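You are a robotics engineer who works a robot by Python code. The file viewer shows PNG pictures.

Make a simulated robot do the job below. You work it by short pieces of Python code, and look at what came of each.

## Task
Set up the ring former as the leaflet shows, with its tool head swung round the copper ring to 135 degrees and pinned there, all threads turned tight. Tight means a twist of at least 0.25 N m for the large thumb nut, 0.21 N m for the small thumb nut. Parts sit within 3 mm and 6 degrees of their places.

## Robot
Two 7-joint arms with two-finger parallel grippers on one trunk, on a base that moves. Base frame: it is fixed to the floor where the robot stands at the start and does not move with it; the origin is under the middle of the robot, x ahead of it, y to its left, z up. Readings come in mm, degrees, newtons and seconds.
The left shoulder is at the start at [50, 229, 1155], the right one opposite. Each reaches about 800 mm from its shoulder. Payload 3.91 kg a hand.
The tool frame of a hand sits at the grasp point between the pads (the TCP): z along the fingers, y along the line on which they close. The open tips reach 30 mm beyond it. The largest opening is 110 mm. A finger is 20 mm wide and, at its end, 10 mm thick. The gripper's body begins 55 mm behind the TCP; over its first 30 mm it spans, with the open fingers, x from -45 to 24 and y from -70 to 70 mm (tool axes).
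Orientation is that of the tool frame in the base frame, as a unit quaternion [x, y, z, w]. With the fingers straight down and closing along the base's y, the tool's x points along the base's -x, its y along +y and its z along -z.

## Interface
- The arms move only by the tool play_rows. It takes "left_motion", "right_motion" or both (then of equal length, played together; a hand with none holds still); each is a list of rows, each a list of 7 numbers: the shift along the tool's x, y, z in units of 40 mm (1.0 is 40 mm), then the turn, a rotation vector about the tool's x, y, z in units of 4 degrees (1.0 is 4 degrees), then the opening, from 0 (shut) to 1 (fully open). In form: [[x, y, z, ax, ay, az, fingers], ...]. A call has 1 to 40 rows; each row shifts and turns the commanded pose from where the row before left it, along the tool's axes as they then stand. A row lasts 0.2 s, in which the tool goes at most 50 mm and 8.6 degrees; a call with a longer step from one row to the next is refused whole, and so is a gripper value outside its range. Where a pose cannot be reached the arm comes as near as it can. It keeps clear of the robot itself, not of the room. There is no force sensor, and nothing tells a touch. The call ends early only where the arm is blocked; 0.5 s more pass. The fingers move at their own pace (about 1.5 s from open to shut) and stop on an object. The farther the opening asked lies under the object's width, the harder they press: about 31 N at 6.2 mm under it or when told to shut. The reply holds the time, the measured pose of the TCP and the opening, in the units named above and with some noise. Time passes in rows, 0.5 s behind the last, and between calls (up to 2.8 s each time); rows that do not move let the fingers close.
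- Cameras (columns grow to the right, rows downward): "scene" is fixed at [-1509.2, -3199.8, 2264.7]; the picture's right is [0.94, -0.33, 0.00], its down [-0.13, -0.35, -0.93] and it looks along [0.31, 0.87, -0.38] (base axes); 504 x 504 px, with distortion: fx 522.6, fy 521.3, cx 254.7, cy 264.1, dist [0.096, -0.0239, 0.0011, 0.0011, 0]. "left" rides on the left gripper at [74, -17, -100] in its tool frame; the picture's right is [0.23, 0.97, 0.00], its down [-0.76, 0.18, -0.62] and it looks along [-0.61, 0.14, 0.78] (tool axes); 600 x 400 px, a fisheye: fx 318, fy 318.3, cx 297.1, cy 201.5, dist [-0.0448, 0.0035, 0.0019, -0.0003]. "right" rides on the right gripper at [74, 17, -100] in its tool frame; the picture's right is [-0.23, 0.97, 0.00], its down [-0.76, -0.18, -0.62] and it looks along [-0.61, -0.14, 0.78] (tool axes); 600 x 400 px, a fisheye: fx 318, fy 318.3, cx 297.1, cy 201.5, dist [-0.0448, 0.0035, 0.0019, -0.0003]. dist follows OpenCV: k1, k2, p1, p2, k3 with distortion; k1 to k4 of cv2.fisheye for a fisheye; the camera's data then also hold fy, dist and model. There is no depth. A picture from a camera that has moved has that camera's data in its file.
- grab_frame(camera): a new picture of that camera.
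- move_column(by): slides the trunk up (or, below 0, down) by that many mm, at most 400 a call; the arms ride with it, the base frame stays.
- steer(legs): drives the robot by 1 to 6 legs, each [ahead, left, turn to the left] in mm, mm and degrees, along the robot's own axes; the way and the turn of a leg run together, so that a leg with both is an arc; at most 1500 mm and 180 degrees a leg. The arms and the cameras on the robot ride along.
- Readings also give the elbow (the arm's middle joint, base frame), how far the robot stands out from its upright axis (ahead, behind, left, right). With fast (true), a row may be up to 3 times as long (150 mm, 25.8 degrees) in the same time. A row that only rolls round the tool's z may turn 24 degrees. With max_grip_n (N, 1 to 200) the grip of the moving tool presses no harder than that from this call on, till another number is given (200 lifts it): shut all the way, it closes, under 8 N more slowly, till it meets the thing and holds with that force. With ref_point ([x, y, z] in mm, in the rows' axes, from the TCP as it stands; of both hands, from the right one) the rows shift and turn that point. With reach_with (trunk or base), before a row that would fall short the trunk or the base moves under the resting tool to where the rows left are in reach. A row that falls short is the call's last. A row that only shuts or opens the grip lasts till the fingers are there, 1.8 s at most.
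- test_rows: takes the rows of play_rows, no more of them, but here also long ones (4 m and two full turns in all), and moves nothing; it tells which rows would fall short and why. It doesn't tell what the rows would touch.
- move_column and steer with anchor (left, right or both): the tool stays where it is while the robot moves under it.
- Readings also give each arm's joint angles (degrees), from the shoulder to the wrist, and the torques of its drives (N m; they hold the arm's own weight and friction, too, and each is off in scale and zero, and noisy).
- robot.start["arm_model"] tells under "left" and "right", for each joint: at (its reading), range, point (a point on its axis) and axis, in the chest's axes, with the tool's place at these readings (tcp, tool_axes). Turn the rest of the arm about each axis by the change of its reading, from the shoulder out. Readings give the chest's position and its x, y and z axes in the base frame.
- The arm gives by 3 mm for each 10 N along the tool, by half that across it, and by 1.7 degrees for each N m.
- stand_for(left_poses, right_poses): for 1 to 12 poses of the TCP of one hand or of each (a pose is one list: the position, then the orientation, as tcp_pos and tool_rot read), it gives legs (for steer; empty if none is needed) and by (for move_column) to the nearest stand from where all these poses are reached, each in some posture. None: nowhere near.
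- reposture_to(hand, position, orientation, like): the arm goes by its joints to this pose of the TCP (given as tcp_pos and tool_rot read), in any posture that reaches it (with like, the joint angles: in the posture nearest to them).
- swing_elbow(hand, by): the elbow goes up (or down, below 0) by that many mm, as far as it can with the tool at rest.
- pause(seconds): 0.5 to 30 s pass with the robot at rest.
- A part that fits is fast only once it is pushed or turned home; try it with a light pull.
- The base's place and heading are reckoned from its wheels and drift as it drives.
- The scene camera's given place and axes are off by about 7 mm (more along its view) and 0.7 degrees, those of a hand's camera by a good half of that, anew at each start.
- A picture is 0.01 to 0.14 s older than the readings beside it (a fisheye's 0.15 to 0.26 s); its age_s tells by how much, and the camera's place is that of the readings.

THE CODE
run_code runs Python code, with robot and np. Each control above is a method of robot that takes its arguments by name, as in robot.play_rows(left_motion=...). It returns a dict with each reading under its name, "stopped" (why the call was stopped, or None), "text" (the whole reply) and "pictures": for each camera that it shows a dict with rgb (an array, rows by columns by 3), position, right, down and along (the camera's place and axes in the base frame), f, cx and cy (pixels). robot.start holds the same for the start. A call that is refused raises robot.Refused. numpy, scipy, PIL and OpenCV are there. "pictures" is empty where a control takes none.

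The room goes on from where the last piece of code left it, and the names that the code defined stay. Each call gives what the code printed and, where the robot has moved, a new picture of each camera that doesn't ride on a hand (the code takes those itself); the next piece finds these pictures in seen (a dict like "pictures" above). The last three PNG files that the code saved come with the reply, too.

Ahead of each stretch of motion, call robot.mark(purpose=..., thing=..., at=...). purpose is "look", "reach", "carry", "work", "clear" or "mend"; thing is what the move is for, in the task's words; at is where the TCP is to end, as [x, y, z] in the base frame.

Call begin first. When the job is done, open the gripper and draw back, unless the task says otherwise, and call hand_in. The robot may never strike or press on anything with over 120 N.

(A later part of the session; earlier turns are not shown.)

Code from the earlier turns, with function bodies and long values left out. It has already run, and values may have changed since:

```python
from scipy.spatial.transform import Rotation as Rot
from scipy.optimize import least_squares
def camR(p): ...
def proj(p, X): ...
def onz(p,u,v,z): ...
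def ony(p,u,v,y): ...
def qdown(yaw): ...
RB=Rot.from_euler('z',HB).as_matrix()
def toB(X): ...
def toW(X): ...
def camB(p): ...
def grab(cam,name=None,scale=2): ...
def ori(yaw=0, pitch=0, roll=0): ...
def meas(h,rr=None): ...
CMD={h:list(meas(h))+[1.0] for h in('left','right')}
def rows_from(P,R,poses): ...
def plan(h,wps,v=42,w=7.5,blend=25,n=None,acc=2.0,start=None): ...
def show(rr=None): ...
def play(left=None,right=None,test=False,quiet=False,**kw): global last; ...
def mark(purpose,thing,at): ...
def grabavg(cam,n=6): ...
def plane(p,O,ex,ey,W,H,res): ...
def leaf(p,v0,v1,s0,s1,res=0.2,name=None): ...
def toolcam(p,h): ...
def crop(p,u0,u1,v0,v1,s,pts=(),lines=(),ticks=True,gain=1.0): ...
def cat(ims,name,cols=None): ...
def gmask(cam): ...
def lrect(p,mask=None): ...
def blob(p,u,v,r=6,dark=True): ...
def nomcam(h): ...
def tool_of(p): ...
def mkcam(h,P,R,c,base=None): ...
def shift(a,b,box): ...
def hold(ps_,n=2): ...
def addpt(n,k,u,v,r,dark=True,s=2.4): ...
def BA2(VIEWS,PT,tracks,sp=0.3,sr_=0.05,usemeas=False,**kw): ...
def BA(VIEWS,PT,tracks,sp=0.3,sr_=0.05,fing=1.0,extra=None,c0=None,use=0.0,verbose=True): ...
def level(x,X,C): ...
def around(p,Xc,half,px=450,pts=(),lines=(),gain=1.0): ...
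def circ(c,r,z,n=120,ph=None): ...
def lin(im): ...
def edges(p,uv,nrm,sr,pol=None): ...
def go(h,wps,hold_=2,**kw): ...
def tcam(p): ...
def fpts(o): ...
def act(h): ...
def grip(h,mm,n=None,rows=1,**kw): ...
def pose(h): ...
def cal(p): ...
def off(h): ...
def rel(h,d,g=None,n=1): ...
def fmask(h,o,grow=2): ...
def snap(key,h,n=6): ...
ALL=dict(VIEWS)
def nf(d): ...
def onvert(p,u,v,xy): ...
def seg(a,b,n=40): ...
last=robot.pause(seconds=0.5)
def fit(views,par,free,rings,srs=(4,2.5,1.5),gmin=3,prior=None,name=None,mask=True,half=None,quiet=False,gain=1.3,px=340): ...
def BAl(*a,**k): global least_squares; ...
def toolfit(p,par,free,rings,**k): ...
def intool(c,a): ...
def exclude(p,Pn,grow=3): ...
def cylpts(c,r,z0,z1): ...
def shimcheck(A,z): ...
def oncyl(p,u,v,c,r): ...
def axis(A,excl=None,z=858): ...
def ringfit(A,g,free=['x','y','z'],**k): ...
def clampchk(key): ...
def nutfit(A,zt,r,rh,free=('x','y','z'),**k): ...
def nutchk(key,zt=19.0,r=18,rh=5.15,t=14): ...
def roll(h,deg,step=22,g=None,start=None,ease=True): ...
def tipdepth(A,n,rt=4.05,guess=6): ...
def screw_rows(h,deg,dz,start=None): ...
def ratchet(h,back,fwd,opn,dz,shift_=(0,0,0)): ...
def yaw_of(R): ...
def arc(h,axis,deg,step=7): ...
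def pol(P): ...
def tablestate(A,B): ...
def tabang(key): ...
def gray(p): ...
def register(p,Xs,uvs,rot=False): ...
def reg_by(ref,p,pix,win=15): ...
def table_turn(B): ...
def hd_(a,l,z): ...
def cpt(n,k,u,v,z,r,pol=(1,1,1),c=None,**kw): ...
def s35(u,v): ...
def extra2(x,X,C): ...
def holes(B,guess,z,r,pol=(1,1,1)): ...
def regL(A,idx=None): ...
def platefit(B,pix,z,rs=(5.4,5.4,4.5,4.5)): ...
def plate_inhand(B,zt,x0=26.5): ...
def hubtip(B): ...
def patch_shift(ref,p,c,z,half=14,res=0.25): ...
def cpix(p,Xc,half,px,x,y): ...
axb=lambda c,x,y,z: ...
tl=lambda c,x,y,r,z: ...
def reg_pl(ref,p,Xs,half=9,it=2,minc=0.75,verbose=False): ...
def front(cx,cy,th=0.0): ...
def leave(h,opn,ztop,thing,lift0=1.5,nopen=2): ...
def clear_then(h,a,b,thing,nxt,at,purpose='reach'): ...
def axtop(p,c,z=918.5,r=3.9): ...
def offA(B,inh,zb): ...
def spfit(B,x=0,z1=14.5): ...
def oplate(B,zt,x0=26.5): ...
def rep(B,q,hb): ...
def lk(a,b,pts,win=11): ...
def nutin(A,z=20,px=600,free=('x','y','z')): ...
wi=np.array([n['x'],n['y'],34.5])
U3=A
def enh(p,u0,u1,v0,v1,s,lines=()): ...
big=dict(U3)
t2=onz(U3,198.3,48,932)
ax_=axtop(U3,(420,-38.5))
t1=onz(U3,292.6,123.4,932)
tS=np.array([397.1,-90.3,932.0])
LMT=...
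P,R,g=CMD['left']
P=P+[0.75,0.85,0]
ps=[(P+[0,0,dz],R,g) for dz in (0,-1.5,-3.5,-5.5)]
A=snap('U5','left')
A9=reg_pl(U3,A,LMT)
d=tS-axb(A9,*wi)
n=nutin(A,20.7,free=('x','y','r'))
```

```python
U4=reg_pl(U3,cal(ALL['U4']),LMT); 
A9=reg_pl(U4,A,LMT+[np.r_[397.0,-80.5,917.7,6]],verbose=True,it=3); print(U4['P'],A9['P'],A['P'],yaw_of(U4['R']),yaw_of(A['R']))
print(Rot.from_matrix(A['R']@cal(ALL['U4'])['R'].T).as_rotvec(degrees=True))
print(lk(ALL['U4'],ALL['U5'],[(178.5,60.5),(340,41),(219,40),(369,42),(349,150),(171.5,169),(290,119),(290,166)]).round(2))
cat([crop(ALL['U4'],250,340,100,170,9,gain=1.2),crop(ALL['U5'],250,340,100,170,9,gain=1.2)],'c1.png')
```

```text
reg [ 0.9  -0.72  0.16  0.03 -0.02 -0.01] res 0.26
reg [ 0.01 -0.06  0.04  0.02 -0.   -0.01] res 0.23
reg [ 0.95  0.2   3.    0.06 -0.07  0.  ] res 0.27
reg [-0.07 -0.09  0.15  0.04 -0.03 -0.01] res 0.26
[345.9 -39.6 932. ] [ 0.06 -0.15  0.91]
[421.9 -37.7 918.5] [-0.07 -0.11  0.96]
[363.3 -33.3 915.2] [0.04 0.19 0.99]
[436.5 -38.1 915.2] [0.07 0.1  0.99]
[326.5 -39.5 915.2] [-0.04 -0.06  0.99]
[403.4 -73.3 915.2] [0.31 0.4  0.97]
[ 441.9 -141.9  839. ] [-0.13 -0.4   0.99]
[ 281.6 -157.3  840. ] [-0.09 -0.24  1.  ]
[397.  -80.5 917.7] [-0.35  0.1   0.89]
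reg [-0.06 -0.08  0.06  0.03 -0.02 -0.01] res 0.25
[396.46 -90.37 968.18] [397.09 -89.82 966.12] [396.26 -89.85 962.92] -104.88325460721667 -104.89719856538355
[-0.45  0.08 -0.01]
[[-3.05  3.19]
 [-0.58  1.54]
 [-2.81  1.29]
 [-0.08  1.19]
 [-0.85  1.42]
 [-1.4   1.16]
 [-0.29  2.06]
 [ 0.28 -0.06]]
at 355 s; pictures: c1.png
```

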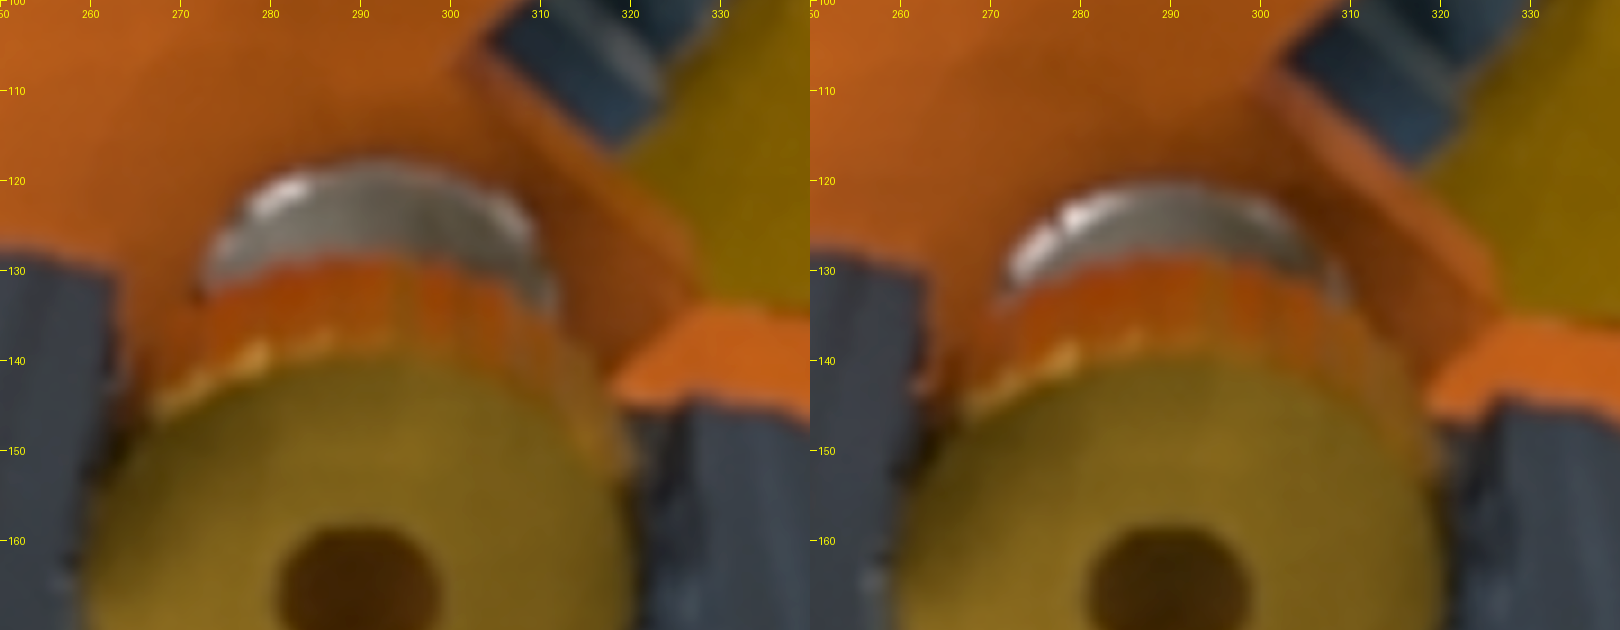

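```python
am=robot.start['arm_model']; print({k:(v if k!='joints' else '...') for k,v in am['left'].items()} if isinstance(am['left'],dict) else am['left'])
print([k for k in last.keys() if 'chest' in k])
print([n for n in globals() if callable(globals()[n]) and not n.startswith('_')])
```

```text
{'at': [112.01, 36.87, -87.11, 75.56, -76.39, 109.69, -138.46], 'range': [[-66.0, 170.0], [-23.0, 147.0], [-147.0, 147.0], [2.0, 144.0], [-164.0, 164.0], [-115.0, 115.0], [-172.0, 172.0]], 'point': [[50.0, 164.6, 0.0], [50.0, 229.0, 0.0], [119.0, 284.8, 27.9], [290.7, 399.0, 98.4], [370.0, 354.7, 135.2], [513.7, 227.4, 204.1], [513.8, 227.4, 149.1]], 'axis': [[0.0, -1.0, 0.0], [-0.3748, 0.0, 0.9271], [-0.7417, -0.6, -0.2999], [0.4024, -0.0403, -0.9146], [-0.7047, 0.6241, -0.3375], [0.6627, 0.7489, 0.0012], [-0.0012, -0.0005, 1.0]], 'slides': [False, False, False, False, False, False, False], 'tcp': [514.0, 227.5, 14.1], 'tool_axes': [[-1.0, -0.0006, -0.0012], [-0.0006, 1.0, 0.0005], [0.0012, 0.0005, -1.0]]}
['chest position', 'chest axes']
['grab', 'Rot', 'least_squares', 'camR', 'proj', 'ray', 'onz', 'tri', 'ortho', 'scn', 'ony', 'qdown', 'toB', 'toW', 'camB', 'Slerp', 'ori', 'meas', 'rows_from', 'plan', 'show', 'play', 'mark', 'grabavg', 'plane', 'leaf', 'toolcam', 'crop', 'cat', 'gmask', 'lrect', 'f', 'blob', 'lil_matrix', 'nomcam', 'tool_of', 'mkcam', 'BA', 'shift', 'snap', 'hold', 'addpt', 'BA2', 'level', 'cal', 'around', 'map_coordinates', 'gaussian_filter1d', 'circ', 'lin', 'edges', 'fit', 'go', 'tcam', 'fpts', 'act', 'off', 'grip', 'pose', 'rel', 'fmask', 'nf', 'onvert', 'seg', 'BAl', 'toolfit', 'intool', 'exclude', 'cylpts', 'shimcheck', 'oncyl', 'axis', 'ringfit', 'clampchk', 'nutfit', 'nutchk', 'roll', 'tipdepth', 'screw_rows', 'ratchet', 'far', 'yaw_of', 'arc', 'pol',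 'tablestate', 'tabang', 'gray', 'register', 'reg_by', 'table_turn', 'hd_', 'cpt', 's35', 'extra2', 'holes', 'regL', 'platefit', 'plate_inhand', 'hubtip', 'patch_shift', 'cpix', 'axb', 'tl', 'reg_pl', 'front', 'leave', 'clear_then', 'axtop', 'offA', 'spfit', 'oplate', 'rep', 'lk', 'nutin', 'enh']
at 355 s; pictures: none, as the robot has not moved
```

```python
def jac(h,rr=None,zt=34.5):
    rr=rr or last; m=robot.start['arm_model'][h]; q=np.radians(np.array(rr[h+'_joint angles'])-m['at'])
    pts=np.array(m['point'],float); ax=np.array(m['axis'],float); tcp=np.array(m['tcp'],float); TA=np.array(m['tool_axes'],float)
    for i in range(7):
        Rr=Rot.from_rotvec(ax[i]*q[i]).as_matrix(); o=pts[i].copy()
        pts[i+1:]=(pts[i+1:]-o)@Rr.T+o; ax[i+1:]=ax[i+1:]@Rr.T; tcp=(tcp-o)@Rr.T+o; TA=TA@Rr.T
    CA=np.array(rr['chest axes'],float)  # rows: x,y,z axes
    W=lambda v: (v@CA)@RB
    c=tcp+TA[2]*zt
    Jv=np.array([W(np.cross(ax[i],c-pts[i]))/1000 for i in range(7)]); Jw=np.array([W(ax[i]) for i in range(7)])
    return Jv,Jw,toB(np.array(rr['chest position'])+tcp@CA)
Jv,Jw,tc=jac('left'); print(tc); print(Jv.round(3))
t0=np.array([16.1,1.0,4.75,-2.25,-0.07,0.085,-0.12]); t1=np.array(last['left_joint torques'])
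sg=np.array([0.5,0.6,0.25,0.35,0.05,0.05,0.05])
def force(t0,t1,Jv):
    F,*_=np.linalg.lstsq(-Jv[:6]/sg[:6,None],(t1-t0)[:6]/sg[:6],rcond=None); return F
F=force(t0,t1,Jv); print('force on hand',F, 'pred',(-Jv@F).round(2),'obs',(t1-t0).round(2))
```

```text
[396.45 -89.31 962.96]
[[ 0.22 -0.    0.35]
 [ 0.31  0.3   0.06]
 [-0.06 -0.28  0.31]
 [-0.34  0.01 -0.06]
 [-0.22 -0.02  0.  ]
 [-0.02  0.22 -0.  ]
 [ 0.    0.   -0.  ]]
force on hand [-1.44 -2.48  3.04] pred [-0.73  1.02 -1.72 -0.28 -0.36  0.53  0.  ] obs [-0.7   0.77 -1.75 -0.59 -0.35  0.54  0.09]
at 355 s; pictures: none, as the robot has not moved
```

```python
A=snap('U5b','left',12); print(ALL['U5b'].get('age_s'),A['P'])
A9=reg_pl(U4,A,LMT+[np.r_[397.0,-80.5,917.7,6]],it=3); print(A9['P'],tS-axb(A9,*wi))
print(lk(ALL['U5'],ALL['U5b'],[(175.5,63.5),(340,41),(219,40),(369,42),(349,150),(171.5,169),(290,121),(290,166)]).round(2))
def register2(p,Xs,uvs,sr=0.4):
    def mk(x):
        q=dict(p); q['position']=p['position']+x[:3]; Rr=Rot.from_rotvec(x[3:],degrees=True).as_matrix()
        q['P']=q['position']+Rr@(p['P']-p['position']); q['R']=Rr@p['R']
        q['right'],q['down'],q['along']=camR(p)@Rr.T; return q
    s=least_squares(lambda x:np.r_[((proj(mk(x),Xs)-uvs)/0.25).ravel(),x[:3]/3,x[3:]/sr],np.zeros(6),loss='soft_l1')
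    print('reg2',s.x,'res',np.abs(proj(mk(s.x),Xs)-uvs).mean().round(2)); return mk(s.x)
def reg_pl2(ref,p,Xs,half=9,it=3,minc=0.8):
    for k in range(it):
        uv=[];XX=[]
        for Xk in Xs:
            hf=Xk[3] if len(Xk)>3 else half; Xk=np.array(Xk[:3],float)
            s=patch_shift(ref,p,Xk,Xk[2],half=hf)
            if s[2]>minc: XX.append(Xk); uv.append(proj(p,Xk+[s[0],s[1],0]))
        p=register2(p,np.array(XX),np.array(uv))
    return p
for k in ('U4','U5','U5b'):
    A9=reg_pl2(U3,cal(ALL[k]),LMT); print(k,A9['P'],tS-axb(A9,*wi),Rot.from_matrix(A9['R']@CMD['left'][1].T).as_rotvec(degrees=True))
```

```text
0.216 [396.26 -89.85 962.92]
reg [ 0.95  0.19  3.    0.06 -0.07  0.  ] res 0.28
reg [-0.07 -0.09  0.15  0.04 -0.03 -0.01] res 0.27
reg [-0.06 -0.08  0.05  0.03 -0.02 -0.01] res 0.26
[397.09 -89.83 966.12] [0.24 0.72 0.37]
[[-0.03 -0.02]
 [-0.2   0.07]
 [ 0.04  0.07]
 [-0.22  0.03]
 [ 0.01 -0.09]
 [ 0.01 -0.03]
 [-0.42  0.07]
 [ 0.18 -0.01]]
reg2 [ 0.96 -1.04  0.33  0.15 -0.01 -0.01] res 0.25
reg2 [ 0.04 -0.03  0.01  0.02  0.01 -0.  ] res 0.23
reg2 [ 0. -0. -0.  0. -0. -0.] res 0.23
U4 [396.53 -90.37 968.09] [ 0.75  0.89 -1.58] [0.58 0.08 0.11]
reg2 [ 0.61 -0.13  3.45  0.22 -0.2  -0.02] res 0.39
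reg2 [ 0.02 -0.1   0.11  0.03 -0.   -0.01] res 0.39
reg2 [ 0.01 -0.01  0.01  0.01  0.    0.01] res 0.39
U5 [397.22 -89.6  966.12] [-0.01  0.34  0.39] [ 0.23 -0.03  0.07]
reg2 [ 0.61 -0.13  3.45  0.22 -0.2  -0.02] res 0.39
reg2 [ 0.02 -0.09  0.11  0.03 -0.   -0.02] res 0.39
reg2 [ 0.01 -0.01  0.01  0.01  0.01  0.01] res 0.39
U5b [397.22 -89.6  966.12] [-0.01  0.34  0.38] [ 0.23 -0.03  0.07]
at 355 s; pictures: none, as the robot has not moved
```

```python
last=robot.pause(seconds=0.5); show()
A=snap('U5c','left'); A9=reg_pl2(U3,A,LMT); print(A['P'],A9['P'],tS-axb(A9,*wi))
print('F',force(t0,np.array(last['left_joint torques']),Jv))
```

```text
left P [397.  -89.2 962.6] err [-0.9 -0.  -3.4] roterr [-0.2  0.1  0.1] open 29.0 q [100.2, -0.3, -101.1, 87.5, -79.1, 79.4, 160.9] tq [15.78, 2.11, 3.93, -2.76, -0.29, 0.61, -0.09]
right P [ 455.7 -301.   998.2] err [ 0.7 -1.  -1.8] roterr [0.2 0.1 0.3] open 60.4 q [98.1, 59.8, -94.0, 102.7, -85.2, 92.0, 77.7] tq [11.94, -1.34, 6.39, 0.1, 0.0, -0.07, -0.06]
clock 355.2 stopped None chest [  -0.    -3.  1152.9]
reg2 [ 0.9  -0.06  0.61  0.15 -0.07 -0.04] res 0.43
reg2 [ 0.07 -0.03 -0.04  0.01  0.01 -0.01] res 0.4
reg2 [-0.05 -0.04  0.08  0.02 -0.01  0.01] res 0.44
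[396.23 -89.86 962.94] [397.22 -89.66 963.35] [0.06 0.47 3.16]
F [-0.85 -2.4   0.51]
at 355 s; pictures: scene
```

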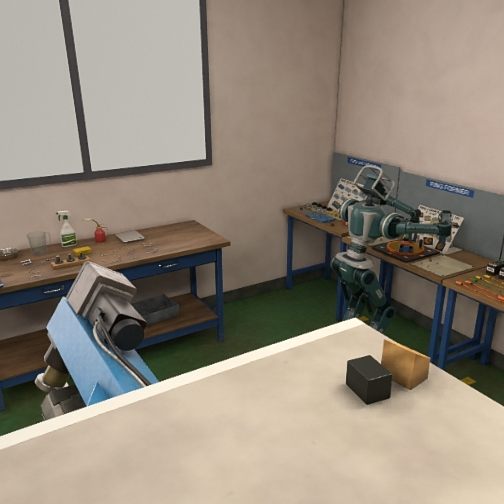

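```python
P,R,g=CMD['left']; P=P+[-0.3,-0.8,0]
ps=[(P+[0,0,dz],R,g) for dz in (-1.5,-3.5,-5.5)]
play(left=hold(ps,2))
A=snap('U6','left'); A9=reg_pl2(U3,A,LMT); print(A['P'],A9['P'],tS-axb(A9,*wi)); n=nutin(A,20.7,free=('x','y','r'))
Jv=jac('left')[0]; print('F',force(t0,np.array(last['left_joint torques']),Jv))
cat(n['ims']+[crop(A,240,340,100,200,6,gain=1.4)],'c1.png')
```

```text
left P [396.7 -89.6 958.2] err [-0.9  0.3 -2.3] roterr [-0.1  0.1  0.2] open 28.7 q [99.8, -0.4, -101.5, 87.4, -79.3, 79.1, 161.0] tq [15.85, 1.54, 3.38, -2.58, -0.47, 0.57, -0.09]
right P [ 455.6 -301.   998.3] err [ 0.6 -1.  -1.7] roterr [0.2 0.1 0.3] open 60.4 q [98.1, 59.8, -94.0, 102.7, -85.2, 92.0, 77.7] tq [11.52, -1.0, 6.31, -0.02, 0.0, -0.01, -0.09]
clock 356.3 stopped None chest [  -0.7   -3.5 1152. ]
reg2 [ 0.56 -0.99  1.25  0.03 -0.06  0.06] res 0.45
reg2 [ 0.07 -0.02  0.05  0.01  0.02 -0.  ] res 0.44
reg2 [ 0.01 -0.03  0.01  0.01  0.   -0.  ] res 0.44
[396.27 -89.05 957.68] [397.05 -90.   958.93] [0.26 0.74 7.58]
{'x': -1.24, 'y': 0.09, 'z': 20.7, 'r': 14.17, 'rh': 4.13} n 133 med 0.33
F [-1.62 -2.27  2.06]
at 356 s; pictures: scene, c1.png
```

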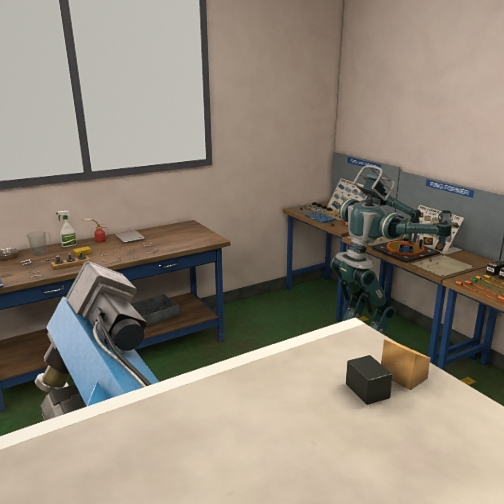

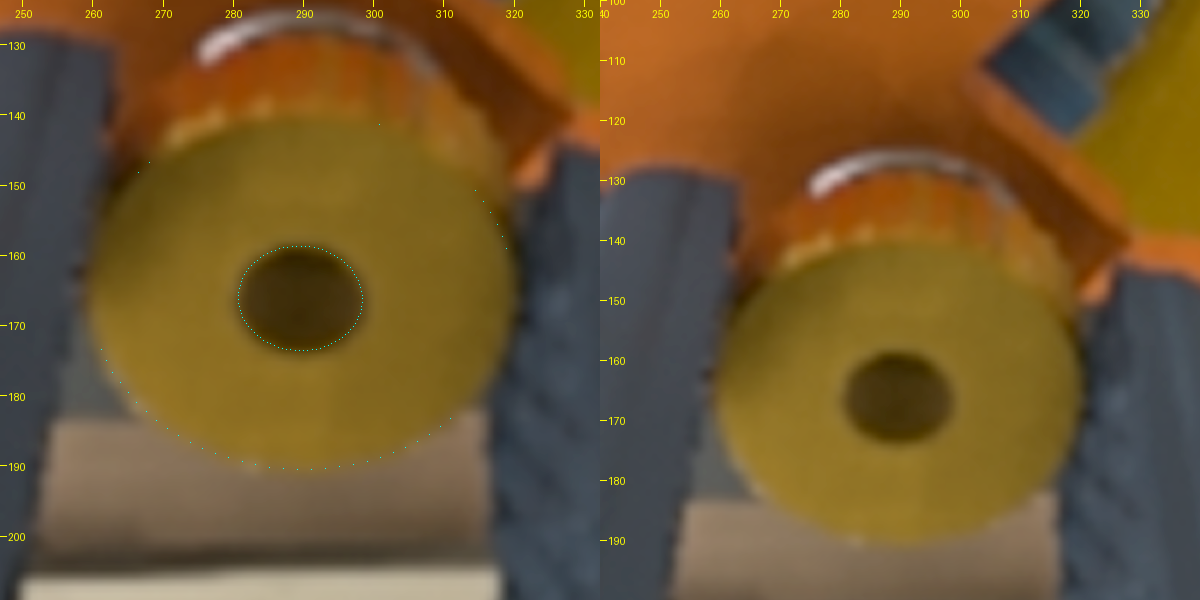

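```python
def screw_ref(h,deg,dz,ref,shift_=(0,0,0)):
    ref=np.asarray(ref,float); P,R,g=CMD[h]; keep=list(CMD[h])
    CMD[h]=[P+R@ref,R,g]
    rows=hold(screw_rows(h,deg,-dz,start=(P+R@ref+shift_,R,g)),1)
    try:
        play(**{h:rows},quiet=True,ref_point=[float(x) for x in ref])
    except robot.Refused as e:
        print('refused',e); CMD[h]=keep; return False
    P,R,g=CMD[h]; CMD[h]=[P-R@ref,R,g]; show(); return True
P,R,g=CMD['left']; print(P+R@np.array([-1.2,0.1,0]))
mark('work','small thumb nut',(P[0],P[1],953))
ok=screw_ref('left',325,1.3,(-1.2,0.1,0),shift_=(-0.35,-0.45,-0.8))
if ok:
    A=snap('U7','left'); print(A['P']); n=nutin(A,20.7,free=('x','y','r'))
    Jv=jac('left')[0]; print('F',force(t0,np.array(last['left_joint torques']),Jv))
    cat(n['ims']+[crop(A,140,440,20,220,3,gain=1.3)],'c1.png')
```

```text
[397.45 -91.16 960.5 ]
left P [395.8 -89.1 957.3] err [-0.8  1.4 -1.1] roterr [ 0.  -0.2 -0.1] open 28.4 q [92.6, 0.6, -93.8, 87.9, -87.4, 86.3, -162.9] tq [14.1, 0.61, 3.57, -0.94, -0.31, 0.59, -0.18]
right P [ 455.6 -300.9  998.3] err [ 0.6 -0.9 -1.7] roterr [0.2 0.1 0.3] open 60.4 q [98.1, 59.8, -94.0, 102.7, -85.2, 92.0, 77.7] tq [11.9, -1.2, 6.25, 0.04, -0.02, -0.04, -0.07]
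clock 359.9 stopped None chest [  -0.6   -3.4 1151.9]
[395.61 -88.08 957.42]
{'x': -2.24, 'y': 0.09, 'z': 20.7, 'r': 14.29, 'rh': 4.13} n 138 med 0.43
F [-0.67 -2.16  3.09]
at 360 s; pictures: scene, c1.png
```

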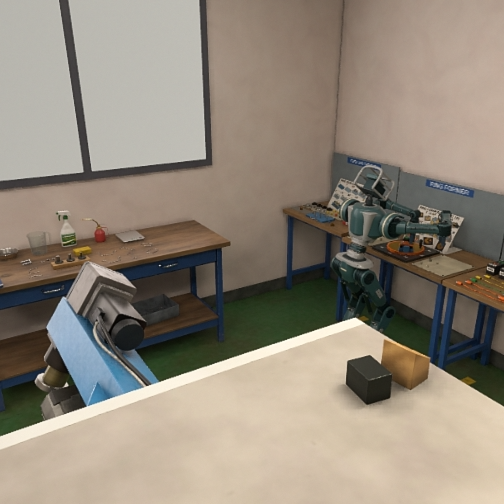

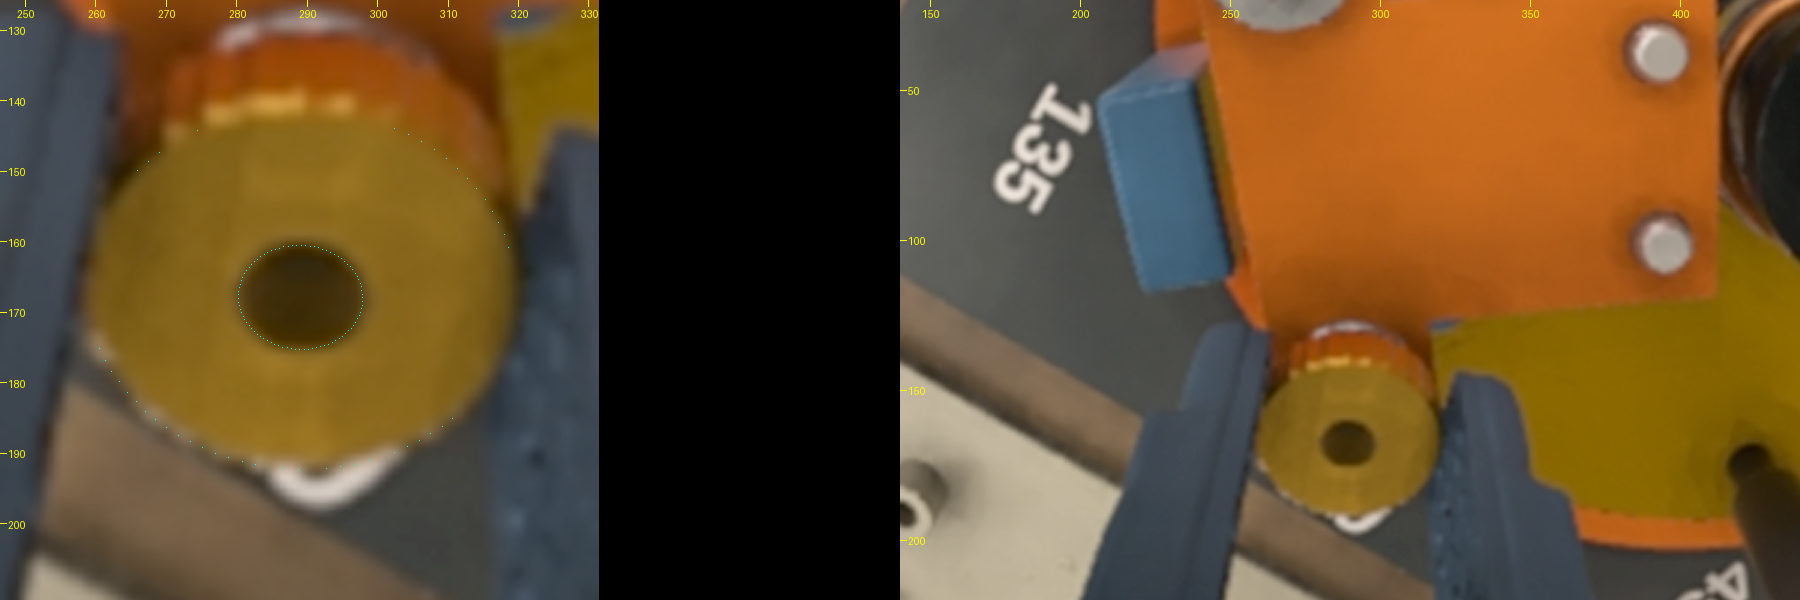

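```python
P,R,g=CMD['left']; c=P+R@np.array([-2.24,0.1,0])+[-0.1,-0.35,0.8]; print(c)
log=[]
def cyc(key,shift_=(0,0,0),dz=1.3,fwd=325,back=325):
    play(left=ratchet('left',back,fwd,40,dz,shift_=np.array(shift_,float)),quiet=True)
    A=snap(key,'left'); n=nutin(A,19.5,free=('x','y','r'),px=450); tq=np.array(last['left_joint torques'])
    print(key,'stopped',last['stopped'],'P',A['P'].round(1),'cmd',CMD['left'][0].round(1),'open',last['left_opening'],'j7',last['left_joint angles'][6],'tq7',tq[6],'F',force(t0,tq,jac('left')[0]).round(1))
    log.append(crop(A,250,330,125,205,5.6,gain=1.6)); return tq[6]
for i in range(2):
    tq=cyc('U8_%d'%i,shift_=(c-P) if i==0 else (0,0,0))
    if abs(tq+0.1)>0.25 or last['stopped']: break
cat(log,'c1.png')
```

```text
[397.35 -92.94 959.2 ]
{'x': -0.3, 'y': 0.08, 'z': 19.5, 'r': 14.27, 'rh': 4.13} n 132 med 0.46
U8_0 stopped None P [397.1 -90.6 954.1] cmd [397.4 -92.9 957.9] open 28.4 j7 -162.7 tq7 -0.1 F [-0.   0.1  1.4]
{'x': -0.6, 'y': 0.11, 'z': 19.5, 'r': 14.41, 'rh': 4.13} n 136 med 0.42
U8_1 stopped None P [397.  -90.4 952.3] cmd [397.4 -92.9 956.6] open 28.6 j7 -163.0 tq7 -0.08 F [-0.3 -0.2 -0.3]
at 376 s; pictures: scene, c1.png
```

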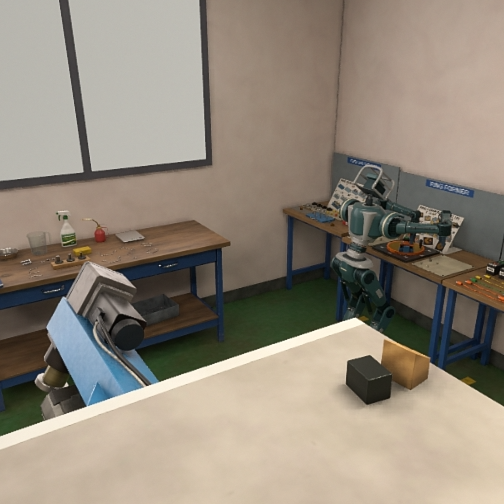

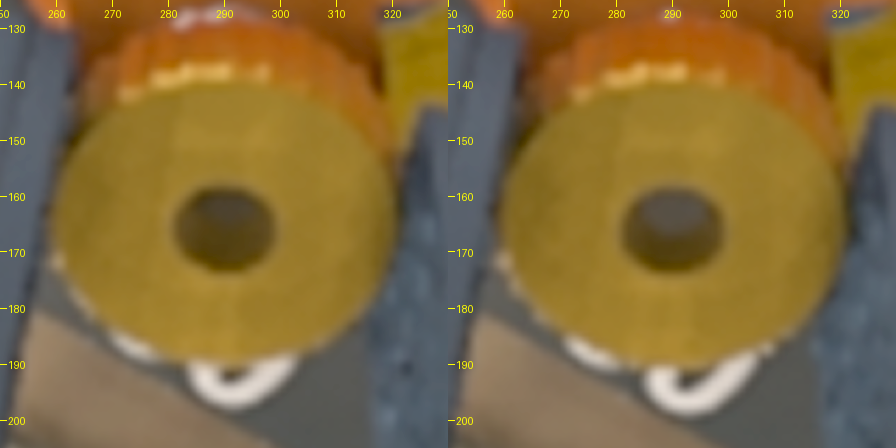

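```python
for i in range(2,5):
    tq=cyc('U8_%d'%i,shift_=(0,0,0.6))
    if abs(tq+0.1)>0.2 or last['stopped']: break
show(); cat(log,'c1.png',4)
```

```text
{'x': 0.38, 'y': 0.11, 'z': 19.5, 'r': 14.27, 'rh': 4.13} n 133 med 0.34
U8_2 stopped None P [397.4 -90.9 953. ] cmd [397.4 -92.9 955.9] open 29.2 j7 -163.2 tq7 -0.2 F [-0.  -0.1 -0.5]
{'x': 1.12, 'y': 0.01, 'z': 19.5, 'r': 14.13, 'rh': 4.13} n 130 med 0.31
U8_3 stopped None P [397.5 -90.9 952.3] cmd [397.4 -92.9 955.2] open 29.2 j7 -162.9 tq7 -0.29 F [ 1.2 -0.4  2.5]
{'x': 0.32, 'y': 0.15, 'z': 19.5, 'r': 14.26, 'rh': 4.13} n 134 med 0.4
U8_4 stopped None P [396.7 -90.2 952.6] cmd [397.4 -92.9 954.5] open 29.2 j7 -162.8 tq7 -0.33 F [-0.1  0.5  1.5]
left P [397.2 -90.3 953.2] err [-0.1  2.7 -1.3] roterr [0.3 0.2 0.5] open 29.2 q [91.3, 0.0, -93.6, 86.8, -88.3, 86.7, -162.8] tq [15.5, -0.44, 4.44, -1.02, -0.13, -0.01, -0.33]
right P [ 455.8 -300.8  998.2] err [ 0.8 -0.8 -1.8] roterr [0.2 0.1 0.3] open 60.4 q [98.4, 59.8, -94.6, 102.8, -85.2, 91.6, 77.7] tq [11.63, -1.32, 6.17, 0.12, -0.02, -0.06, -0.03]
clock 400.1 stopped None chest [   2.2   -3.2 1154. ]
at 400 s; pictures: scene, c1.png
```

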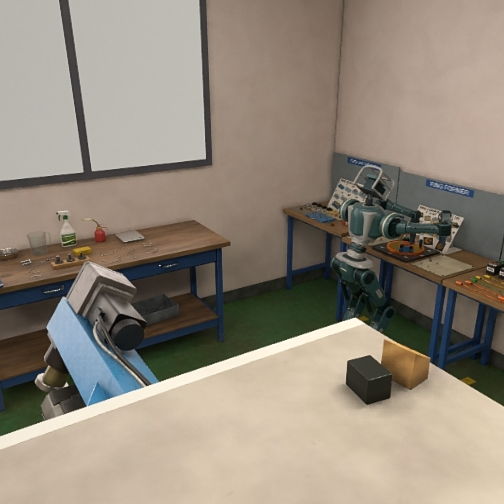

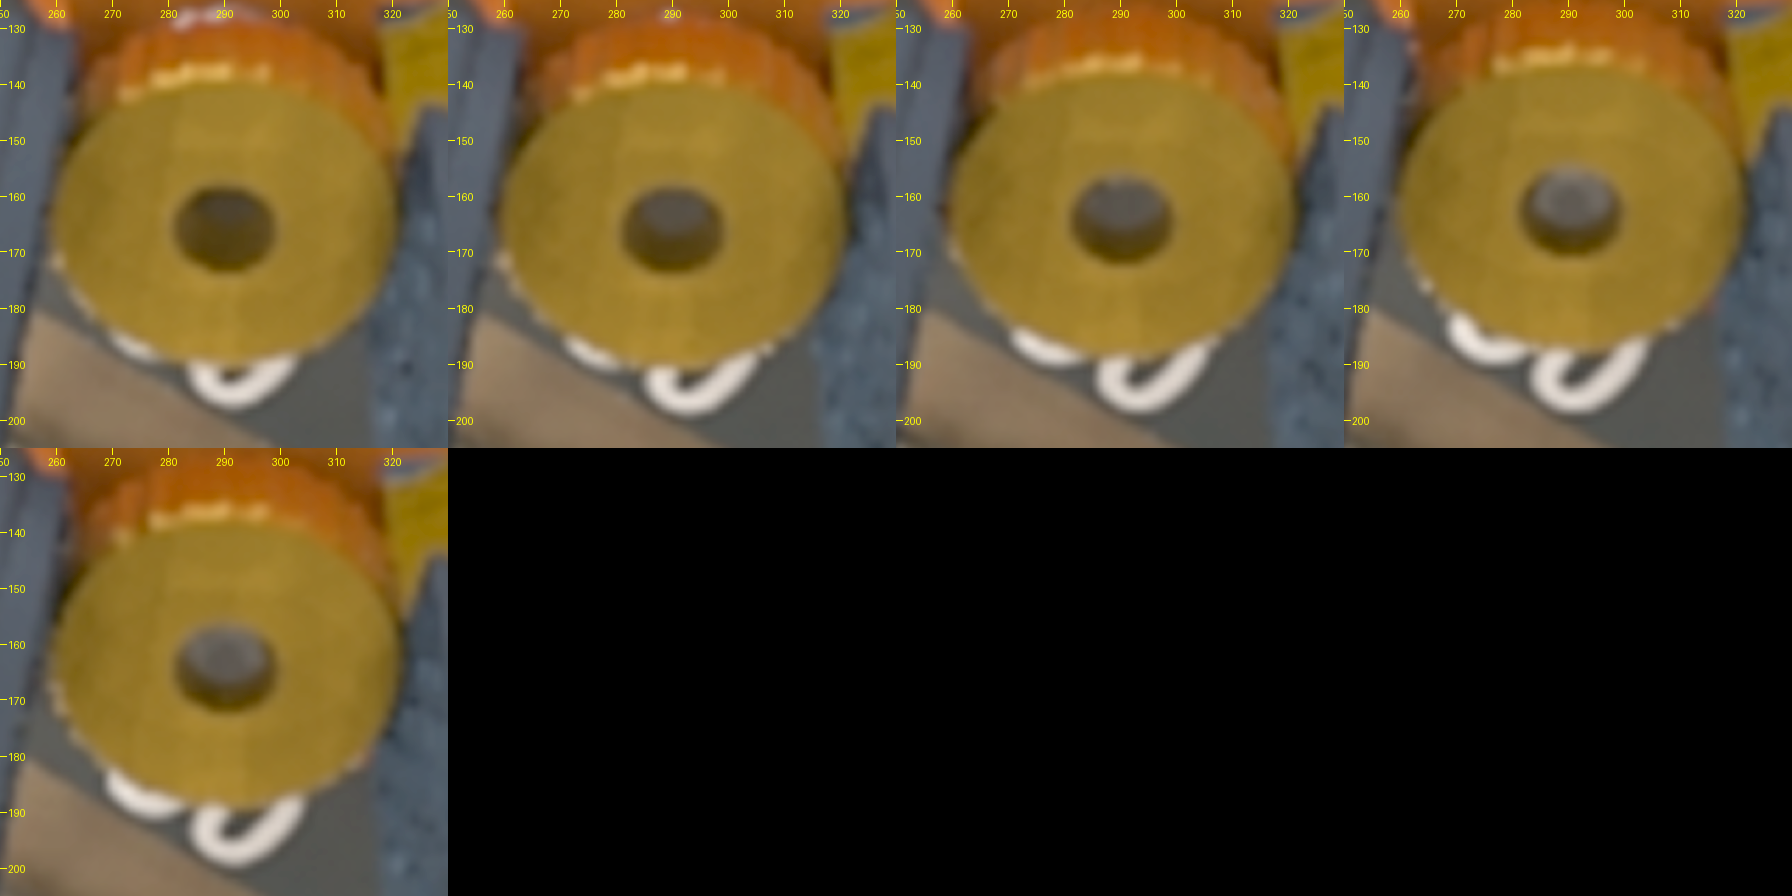

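```python
for i in range(3):
    play(left=roll('left',2.0,ease=False),quiet=True)
    P,R=meas('left'); e=Rot.from_matrix(R@CMD['left'][1].T).as_rotvec(degrees=True)
    print('j7',last['left_joint angles'][6],'tq7',last['left_joint torques'][6],'open',last['left_opening'],'roterr',e.round(2))
A=snap('U9','left')
cat([crop(cal(ALL[k]),255,325,120,195,9,gain=1.5) for k in ('U8_3','U8_4','U9')],'c1.png')
```

```text
j7 -164.7 tq7 -0.21 open 29.3 roterr [-0.01  0.16  0.67]
j7 -167.0 tq7 -0.23 open 28.6 roterr [0.16 0.17 0.41]
j7 -169.0 tq7 -0.07 open 28.7 roterr [0.16 0.16 0.4 ]
at 401 s; pictures: scene, c1.png
```

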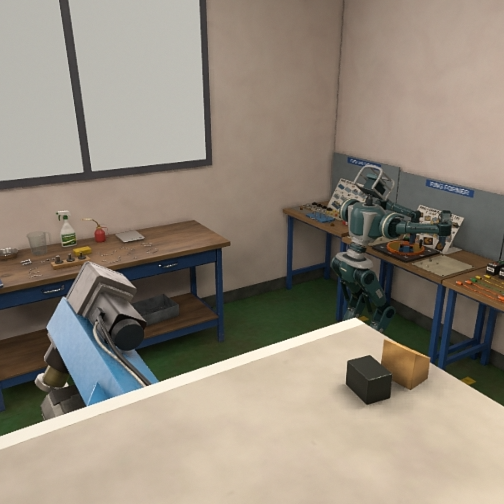

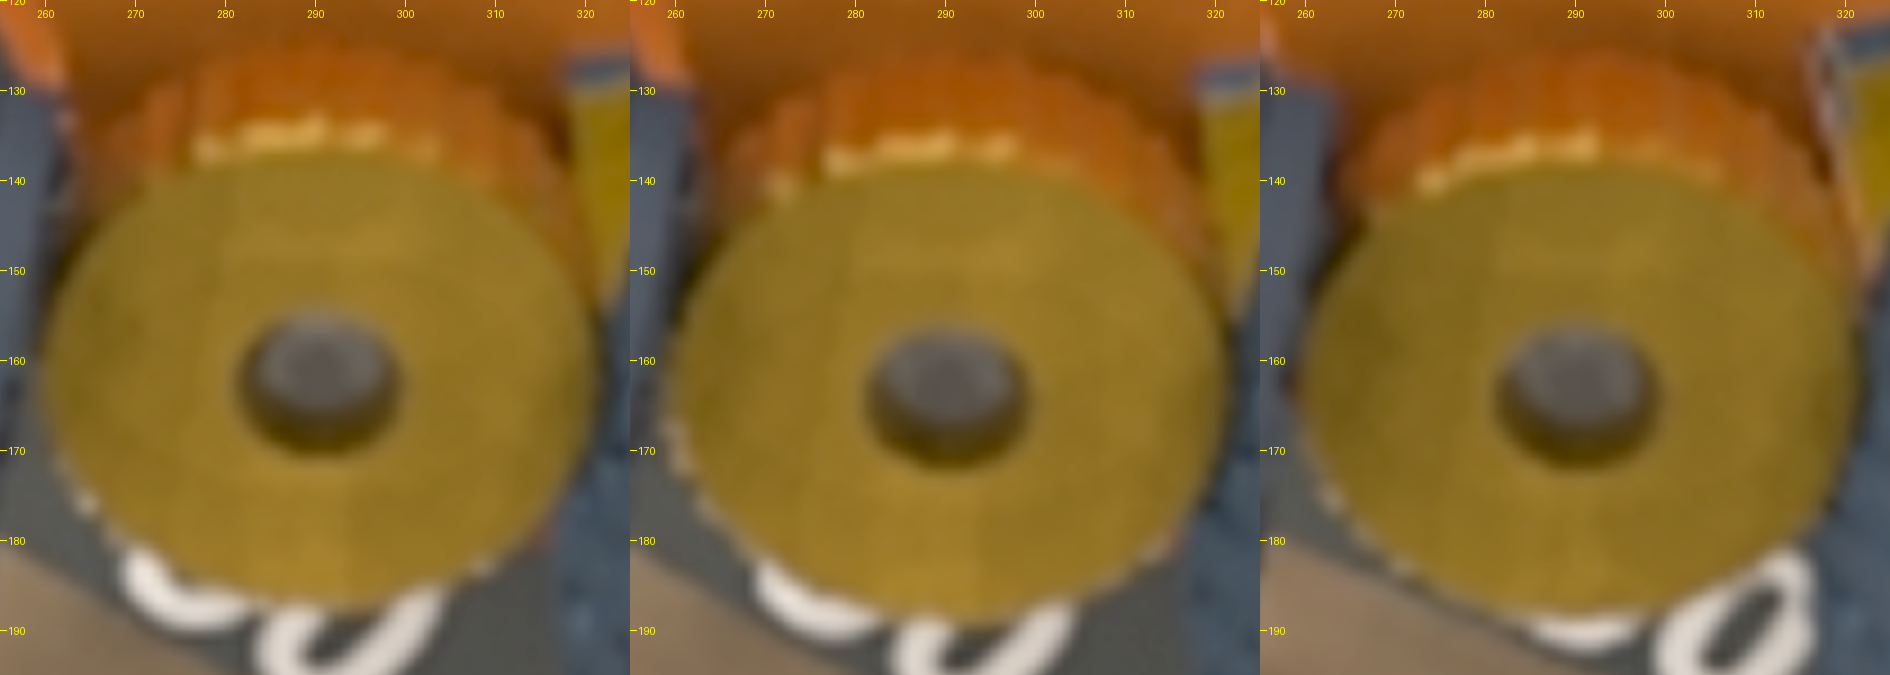

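```python
P,R,g=CMD['left']
a=[(P,R,35/110)]+roll('left',-22,step=22,start=(P,R,35/110),ease=False)
a+=[a[-1],(a[-1][0],a[-1][1],0.0),(a[-1][0],a[-1][1],0.0)]
play(left=a,quiet=True)
def rd():
    P,R=meas('left'); e=Rot.from_matrix(R@CMD['left'][1].T).as_rotvec(degrees=True)
    print('j7',last['left_joint angles'][6],'tq7',last['left_joint torques'][6],'open',last['left_opening'],'roterr',e.round(2)); return last['left_joint torques'][6]
rd()
for i in range(7):
    play(left=roll('left',2.0,ease=False),quiet=True); tq=rd()
    if tq<-0.5: break
```

```text
j7 -146.8 tq7 -0.05 open 28.7 roterr [0.16 0.03 0.42]
j7 -148.2 tq7 -0.62 open 28.3 roterr [ 0.25 -0.03  0.93]
at 404 s; pictures: scene
```

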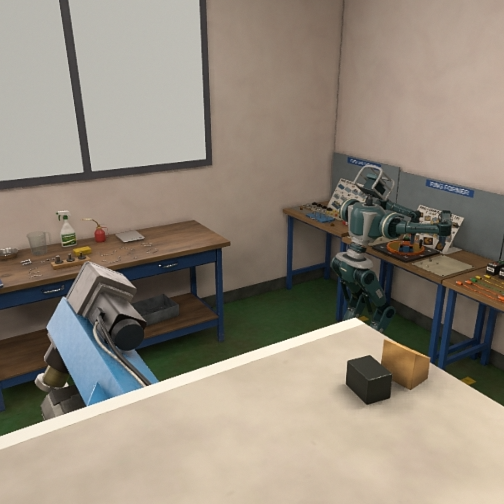

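```python
print(yaw_of(CMD['left'][1]))
a=leave('left',42,985,'small thumb nut',lift0=0)
b=plan('left',[((392,40,992),ori(-5),44),((390,240,975),ori(55),44),((389,410,935),ori(100),44),((389,426.5,910),ori(105),44),((389,426.5,886),ori(105),44)],start=a[-1],v=44,w=8,acc=1.5)
if clear_then('left',a,b,'small thumb nut','small thumb nut',(387.7,428.3,862.5)):
    A=snap('V1','left'); print(A['P'])
    w=fit([A],dict(x=387.7,y=428.3,z=841.7,r=14.4,rh=4.15),['x','y'],[dict(r='r',z='z',side='far',sr=2.5),dict(r='rh',z='z',pol=[1,0.6,0],w=2)],gmin=1.5,px=600)
    cat(w['ims']+[crop(A,160,440,40,240,3)],'c1.png')
```

```text
-56.00000000000004
left P [386.4 427.9 883.3] err [-2.6  1.4 -2.7] roterr [ 0.2  0.  -0. ] open 43.5 q [83.8, 81.9, -98.6, 105.8, -95.2, 76.2, -50.4] tq [10.17, 0.95, 4.59, -0.92, 0.0, 0.01, -0.1]
right P [ 455.8 -300.8  998.2] err [ 0.8 -0.8 -1.8] roterr [0.2 0.1 0.3] open 60.4 q [98.2, 59.8, -94.7, 102.8, -85.3, 91.3, 77.7] tq [11.56, -1.62, 6.42, -0.07, -0.02, -0.06, -0.06]
clock 411.4 stopped None chest [   0.8   -2.  1156.2]
[386.49 427.94 883.76]
{'x': 388.12, 'y': 428.34, 'z': 841.7, 'r': 14.4, 'rh': 4.15} n 140 med 0.42
at 411 s; pictures: scene, c1.png
```

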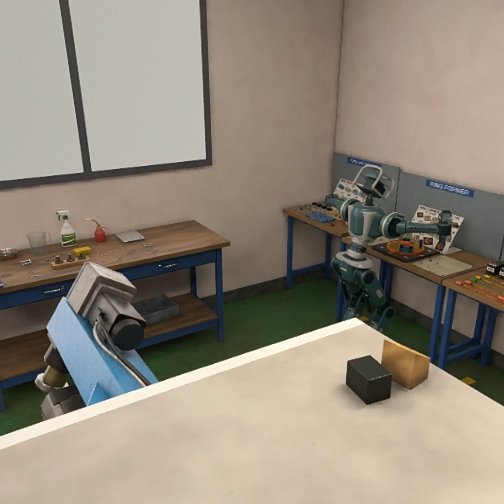

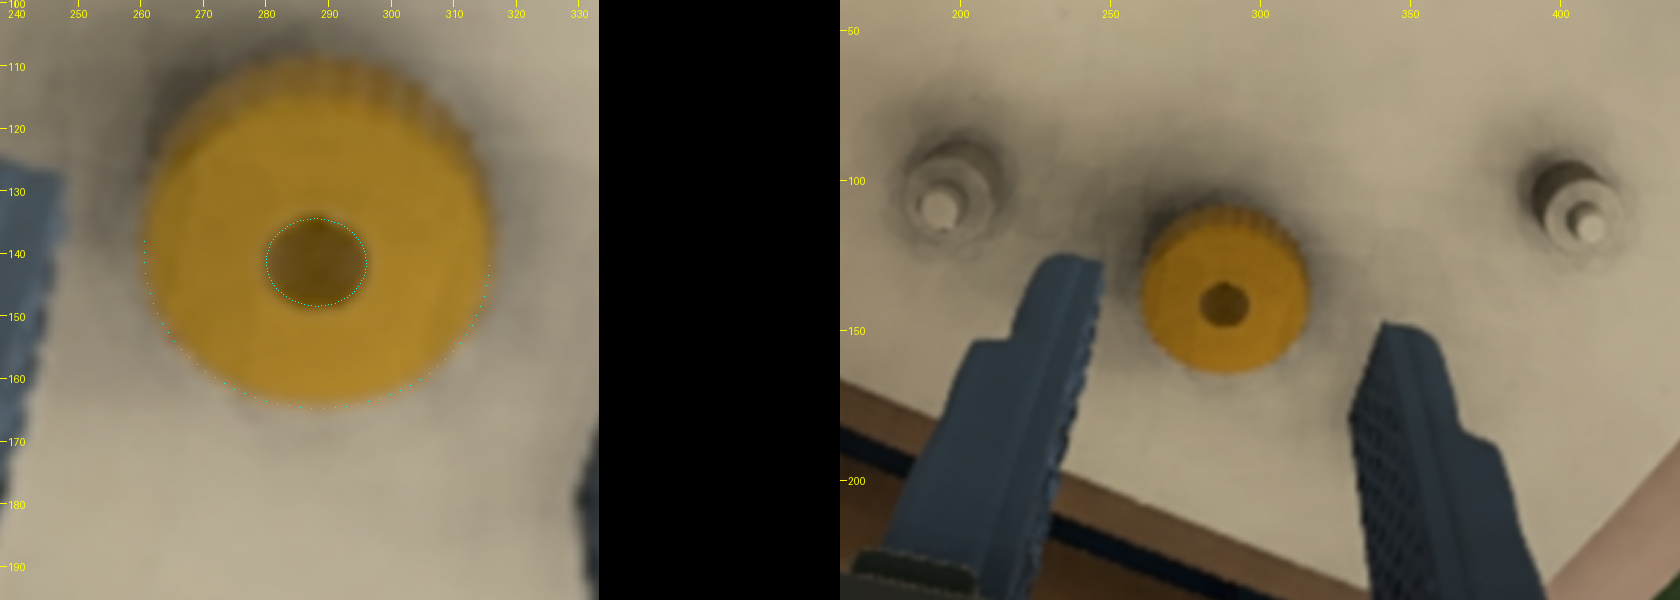

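```python
P=CMD['left'][0]+[1.2,0.4,0]; P[2]=864.0
go('left',[(P,None,41)],hold_=1,v=13,quiet=True)
grip('left',0,rows=2)
A=snap('V2','left'); print(A['P']); ztop=A['P'][2]-841.6
n=nutin(A,ztop,free=('x','y','r')); wi=np.array([n['x'],n['y'],ztop+13.8]); ims=n['ims']
if 27.5<last['left_opening']<30 and np.hypot(*wi[:2])<3:
    P0=CMD['left'][0].copy(); tg=np.array([346.2,-40.5])-(ori(245)@wi)[:2]
    wp=[(P0+[0,0,35],None,None),((375,290,990),ori(150),None),((352,20,1004),ori(232),None),((tg[0],tg[1],1004),ori(245),None),((tg[0],tg[1],1003),ori(245),None)]
    ps=hold(plan('left',wp,v=40,w=8,blend=15))
    t=robot.test_rows(left_motion=rows_from(CMD['left'][0],CMD['left'][1],ps)); print(t['text'])
    if 'every row' in t['text']:
        mark('carry','small thumb nut',(tg[0],tg[1],959))
        play(left=ps)
        A=snap('V3','left',12); print(A['P']); n2_=nutin(A,ztop,free=('x','y','r'))
        ims+=[enh(A,280,305,108,130,24)]
        cat([crop(A,180,530,0,230,4)],'c2.png')
cat(ims,'c1.png')
```

```text
left P [387.9 429.3 862.8] err [-2.3  2.4 -1.2] roterr [ 0.2  0.  -0. ] open 28.6 q [81.5, 80.6, -99.6, 103.9, -96.1, 73.0, -50.5] tq [9.85, 0.42, 4.43, -0.89, -0.06, 0.05, -0.07]
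right P [ 455.8 -300.8  998.2] err [ 0.8 -0.8 -1.8] roterr [0.2 0.1 0.3] open 60.4 q [98.2, 59.8, -94.7, 102.8, -85.3, 91.3, 77.7] tq [11.96, -1.16, 6.29, 0.15, 0.0, -0.1, -0.05]
clock 413.5 stopped None chest [   0.7   -1.9 1156.2]
[388.21 429.75 862.27]
{'x': 0.76, 'y': 0.04, 'z': 20.67, 'r': 14.08, 'rh': 4.13} n 136 med 0.27
every row is in reach
left P [ 344.6  -39.  1001.5] err [-1.2  2.2 -1.5] roterr [ 0.3 -0.   0. ] open 28.7 q [102.1, 9.7, -95.2, 106.2, -79.4, 84.0, 160.4] tq [13.9, 0.37, 4.68, -1.64, -0.08, 0.05, -0.11]
right P [ 455.8 -300.7  998.2] err [ 0.8 -0.7 -1.8] roterr [0.2 0.1 0.3] open 60.4 q [98.6, 59.8, -95.4, 102.8, -85.2, 91.0, 77.6] tq [11.95, -0.62, 6.58, -0.02, 0.01, -0.08, -0.05]
clock 418.2 stopped None chest [   0.8   -3.1 1157.7]
[ 344.3   -39.12 1001.  ]
{'x': 0.69, 'y': 0.02, 'z': 20.67, 'r': 14.23, 'rh': 4.13} n 151 med 0.25
at 418 s; pictures: scene, c2.png, c1.png
```

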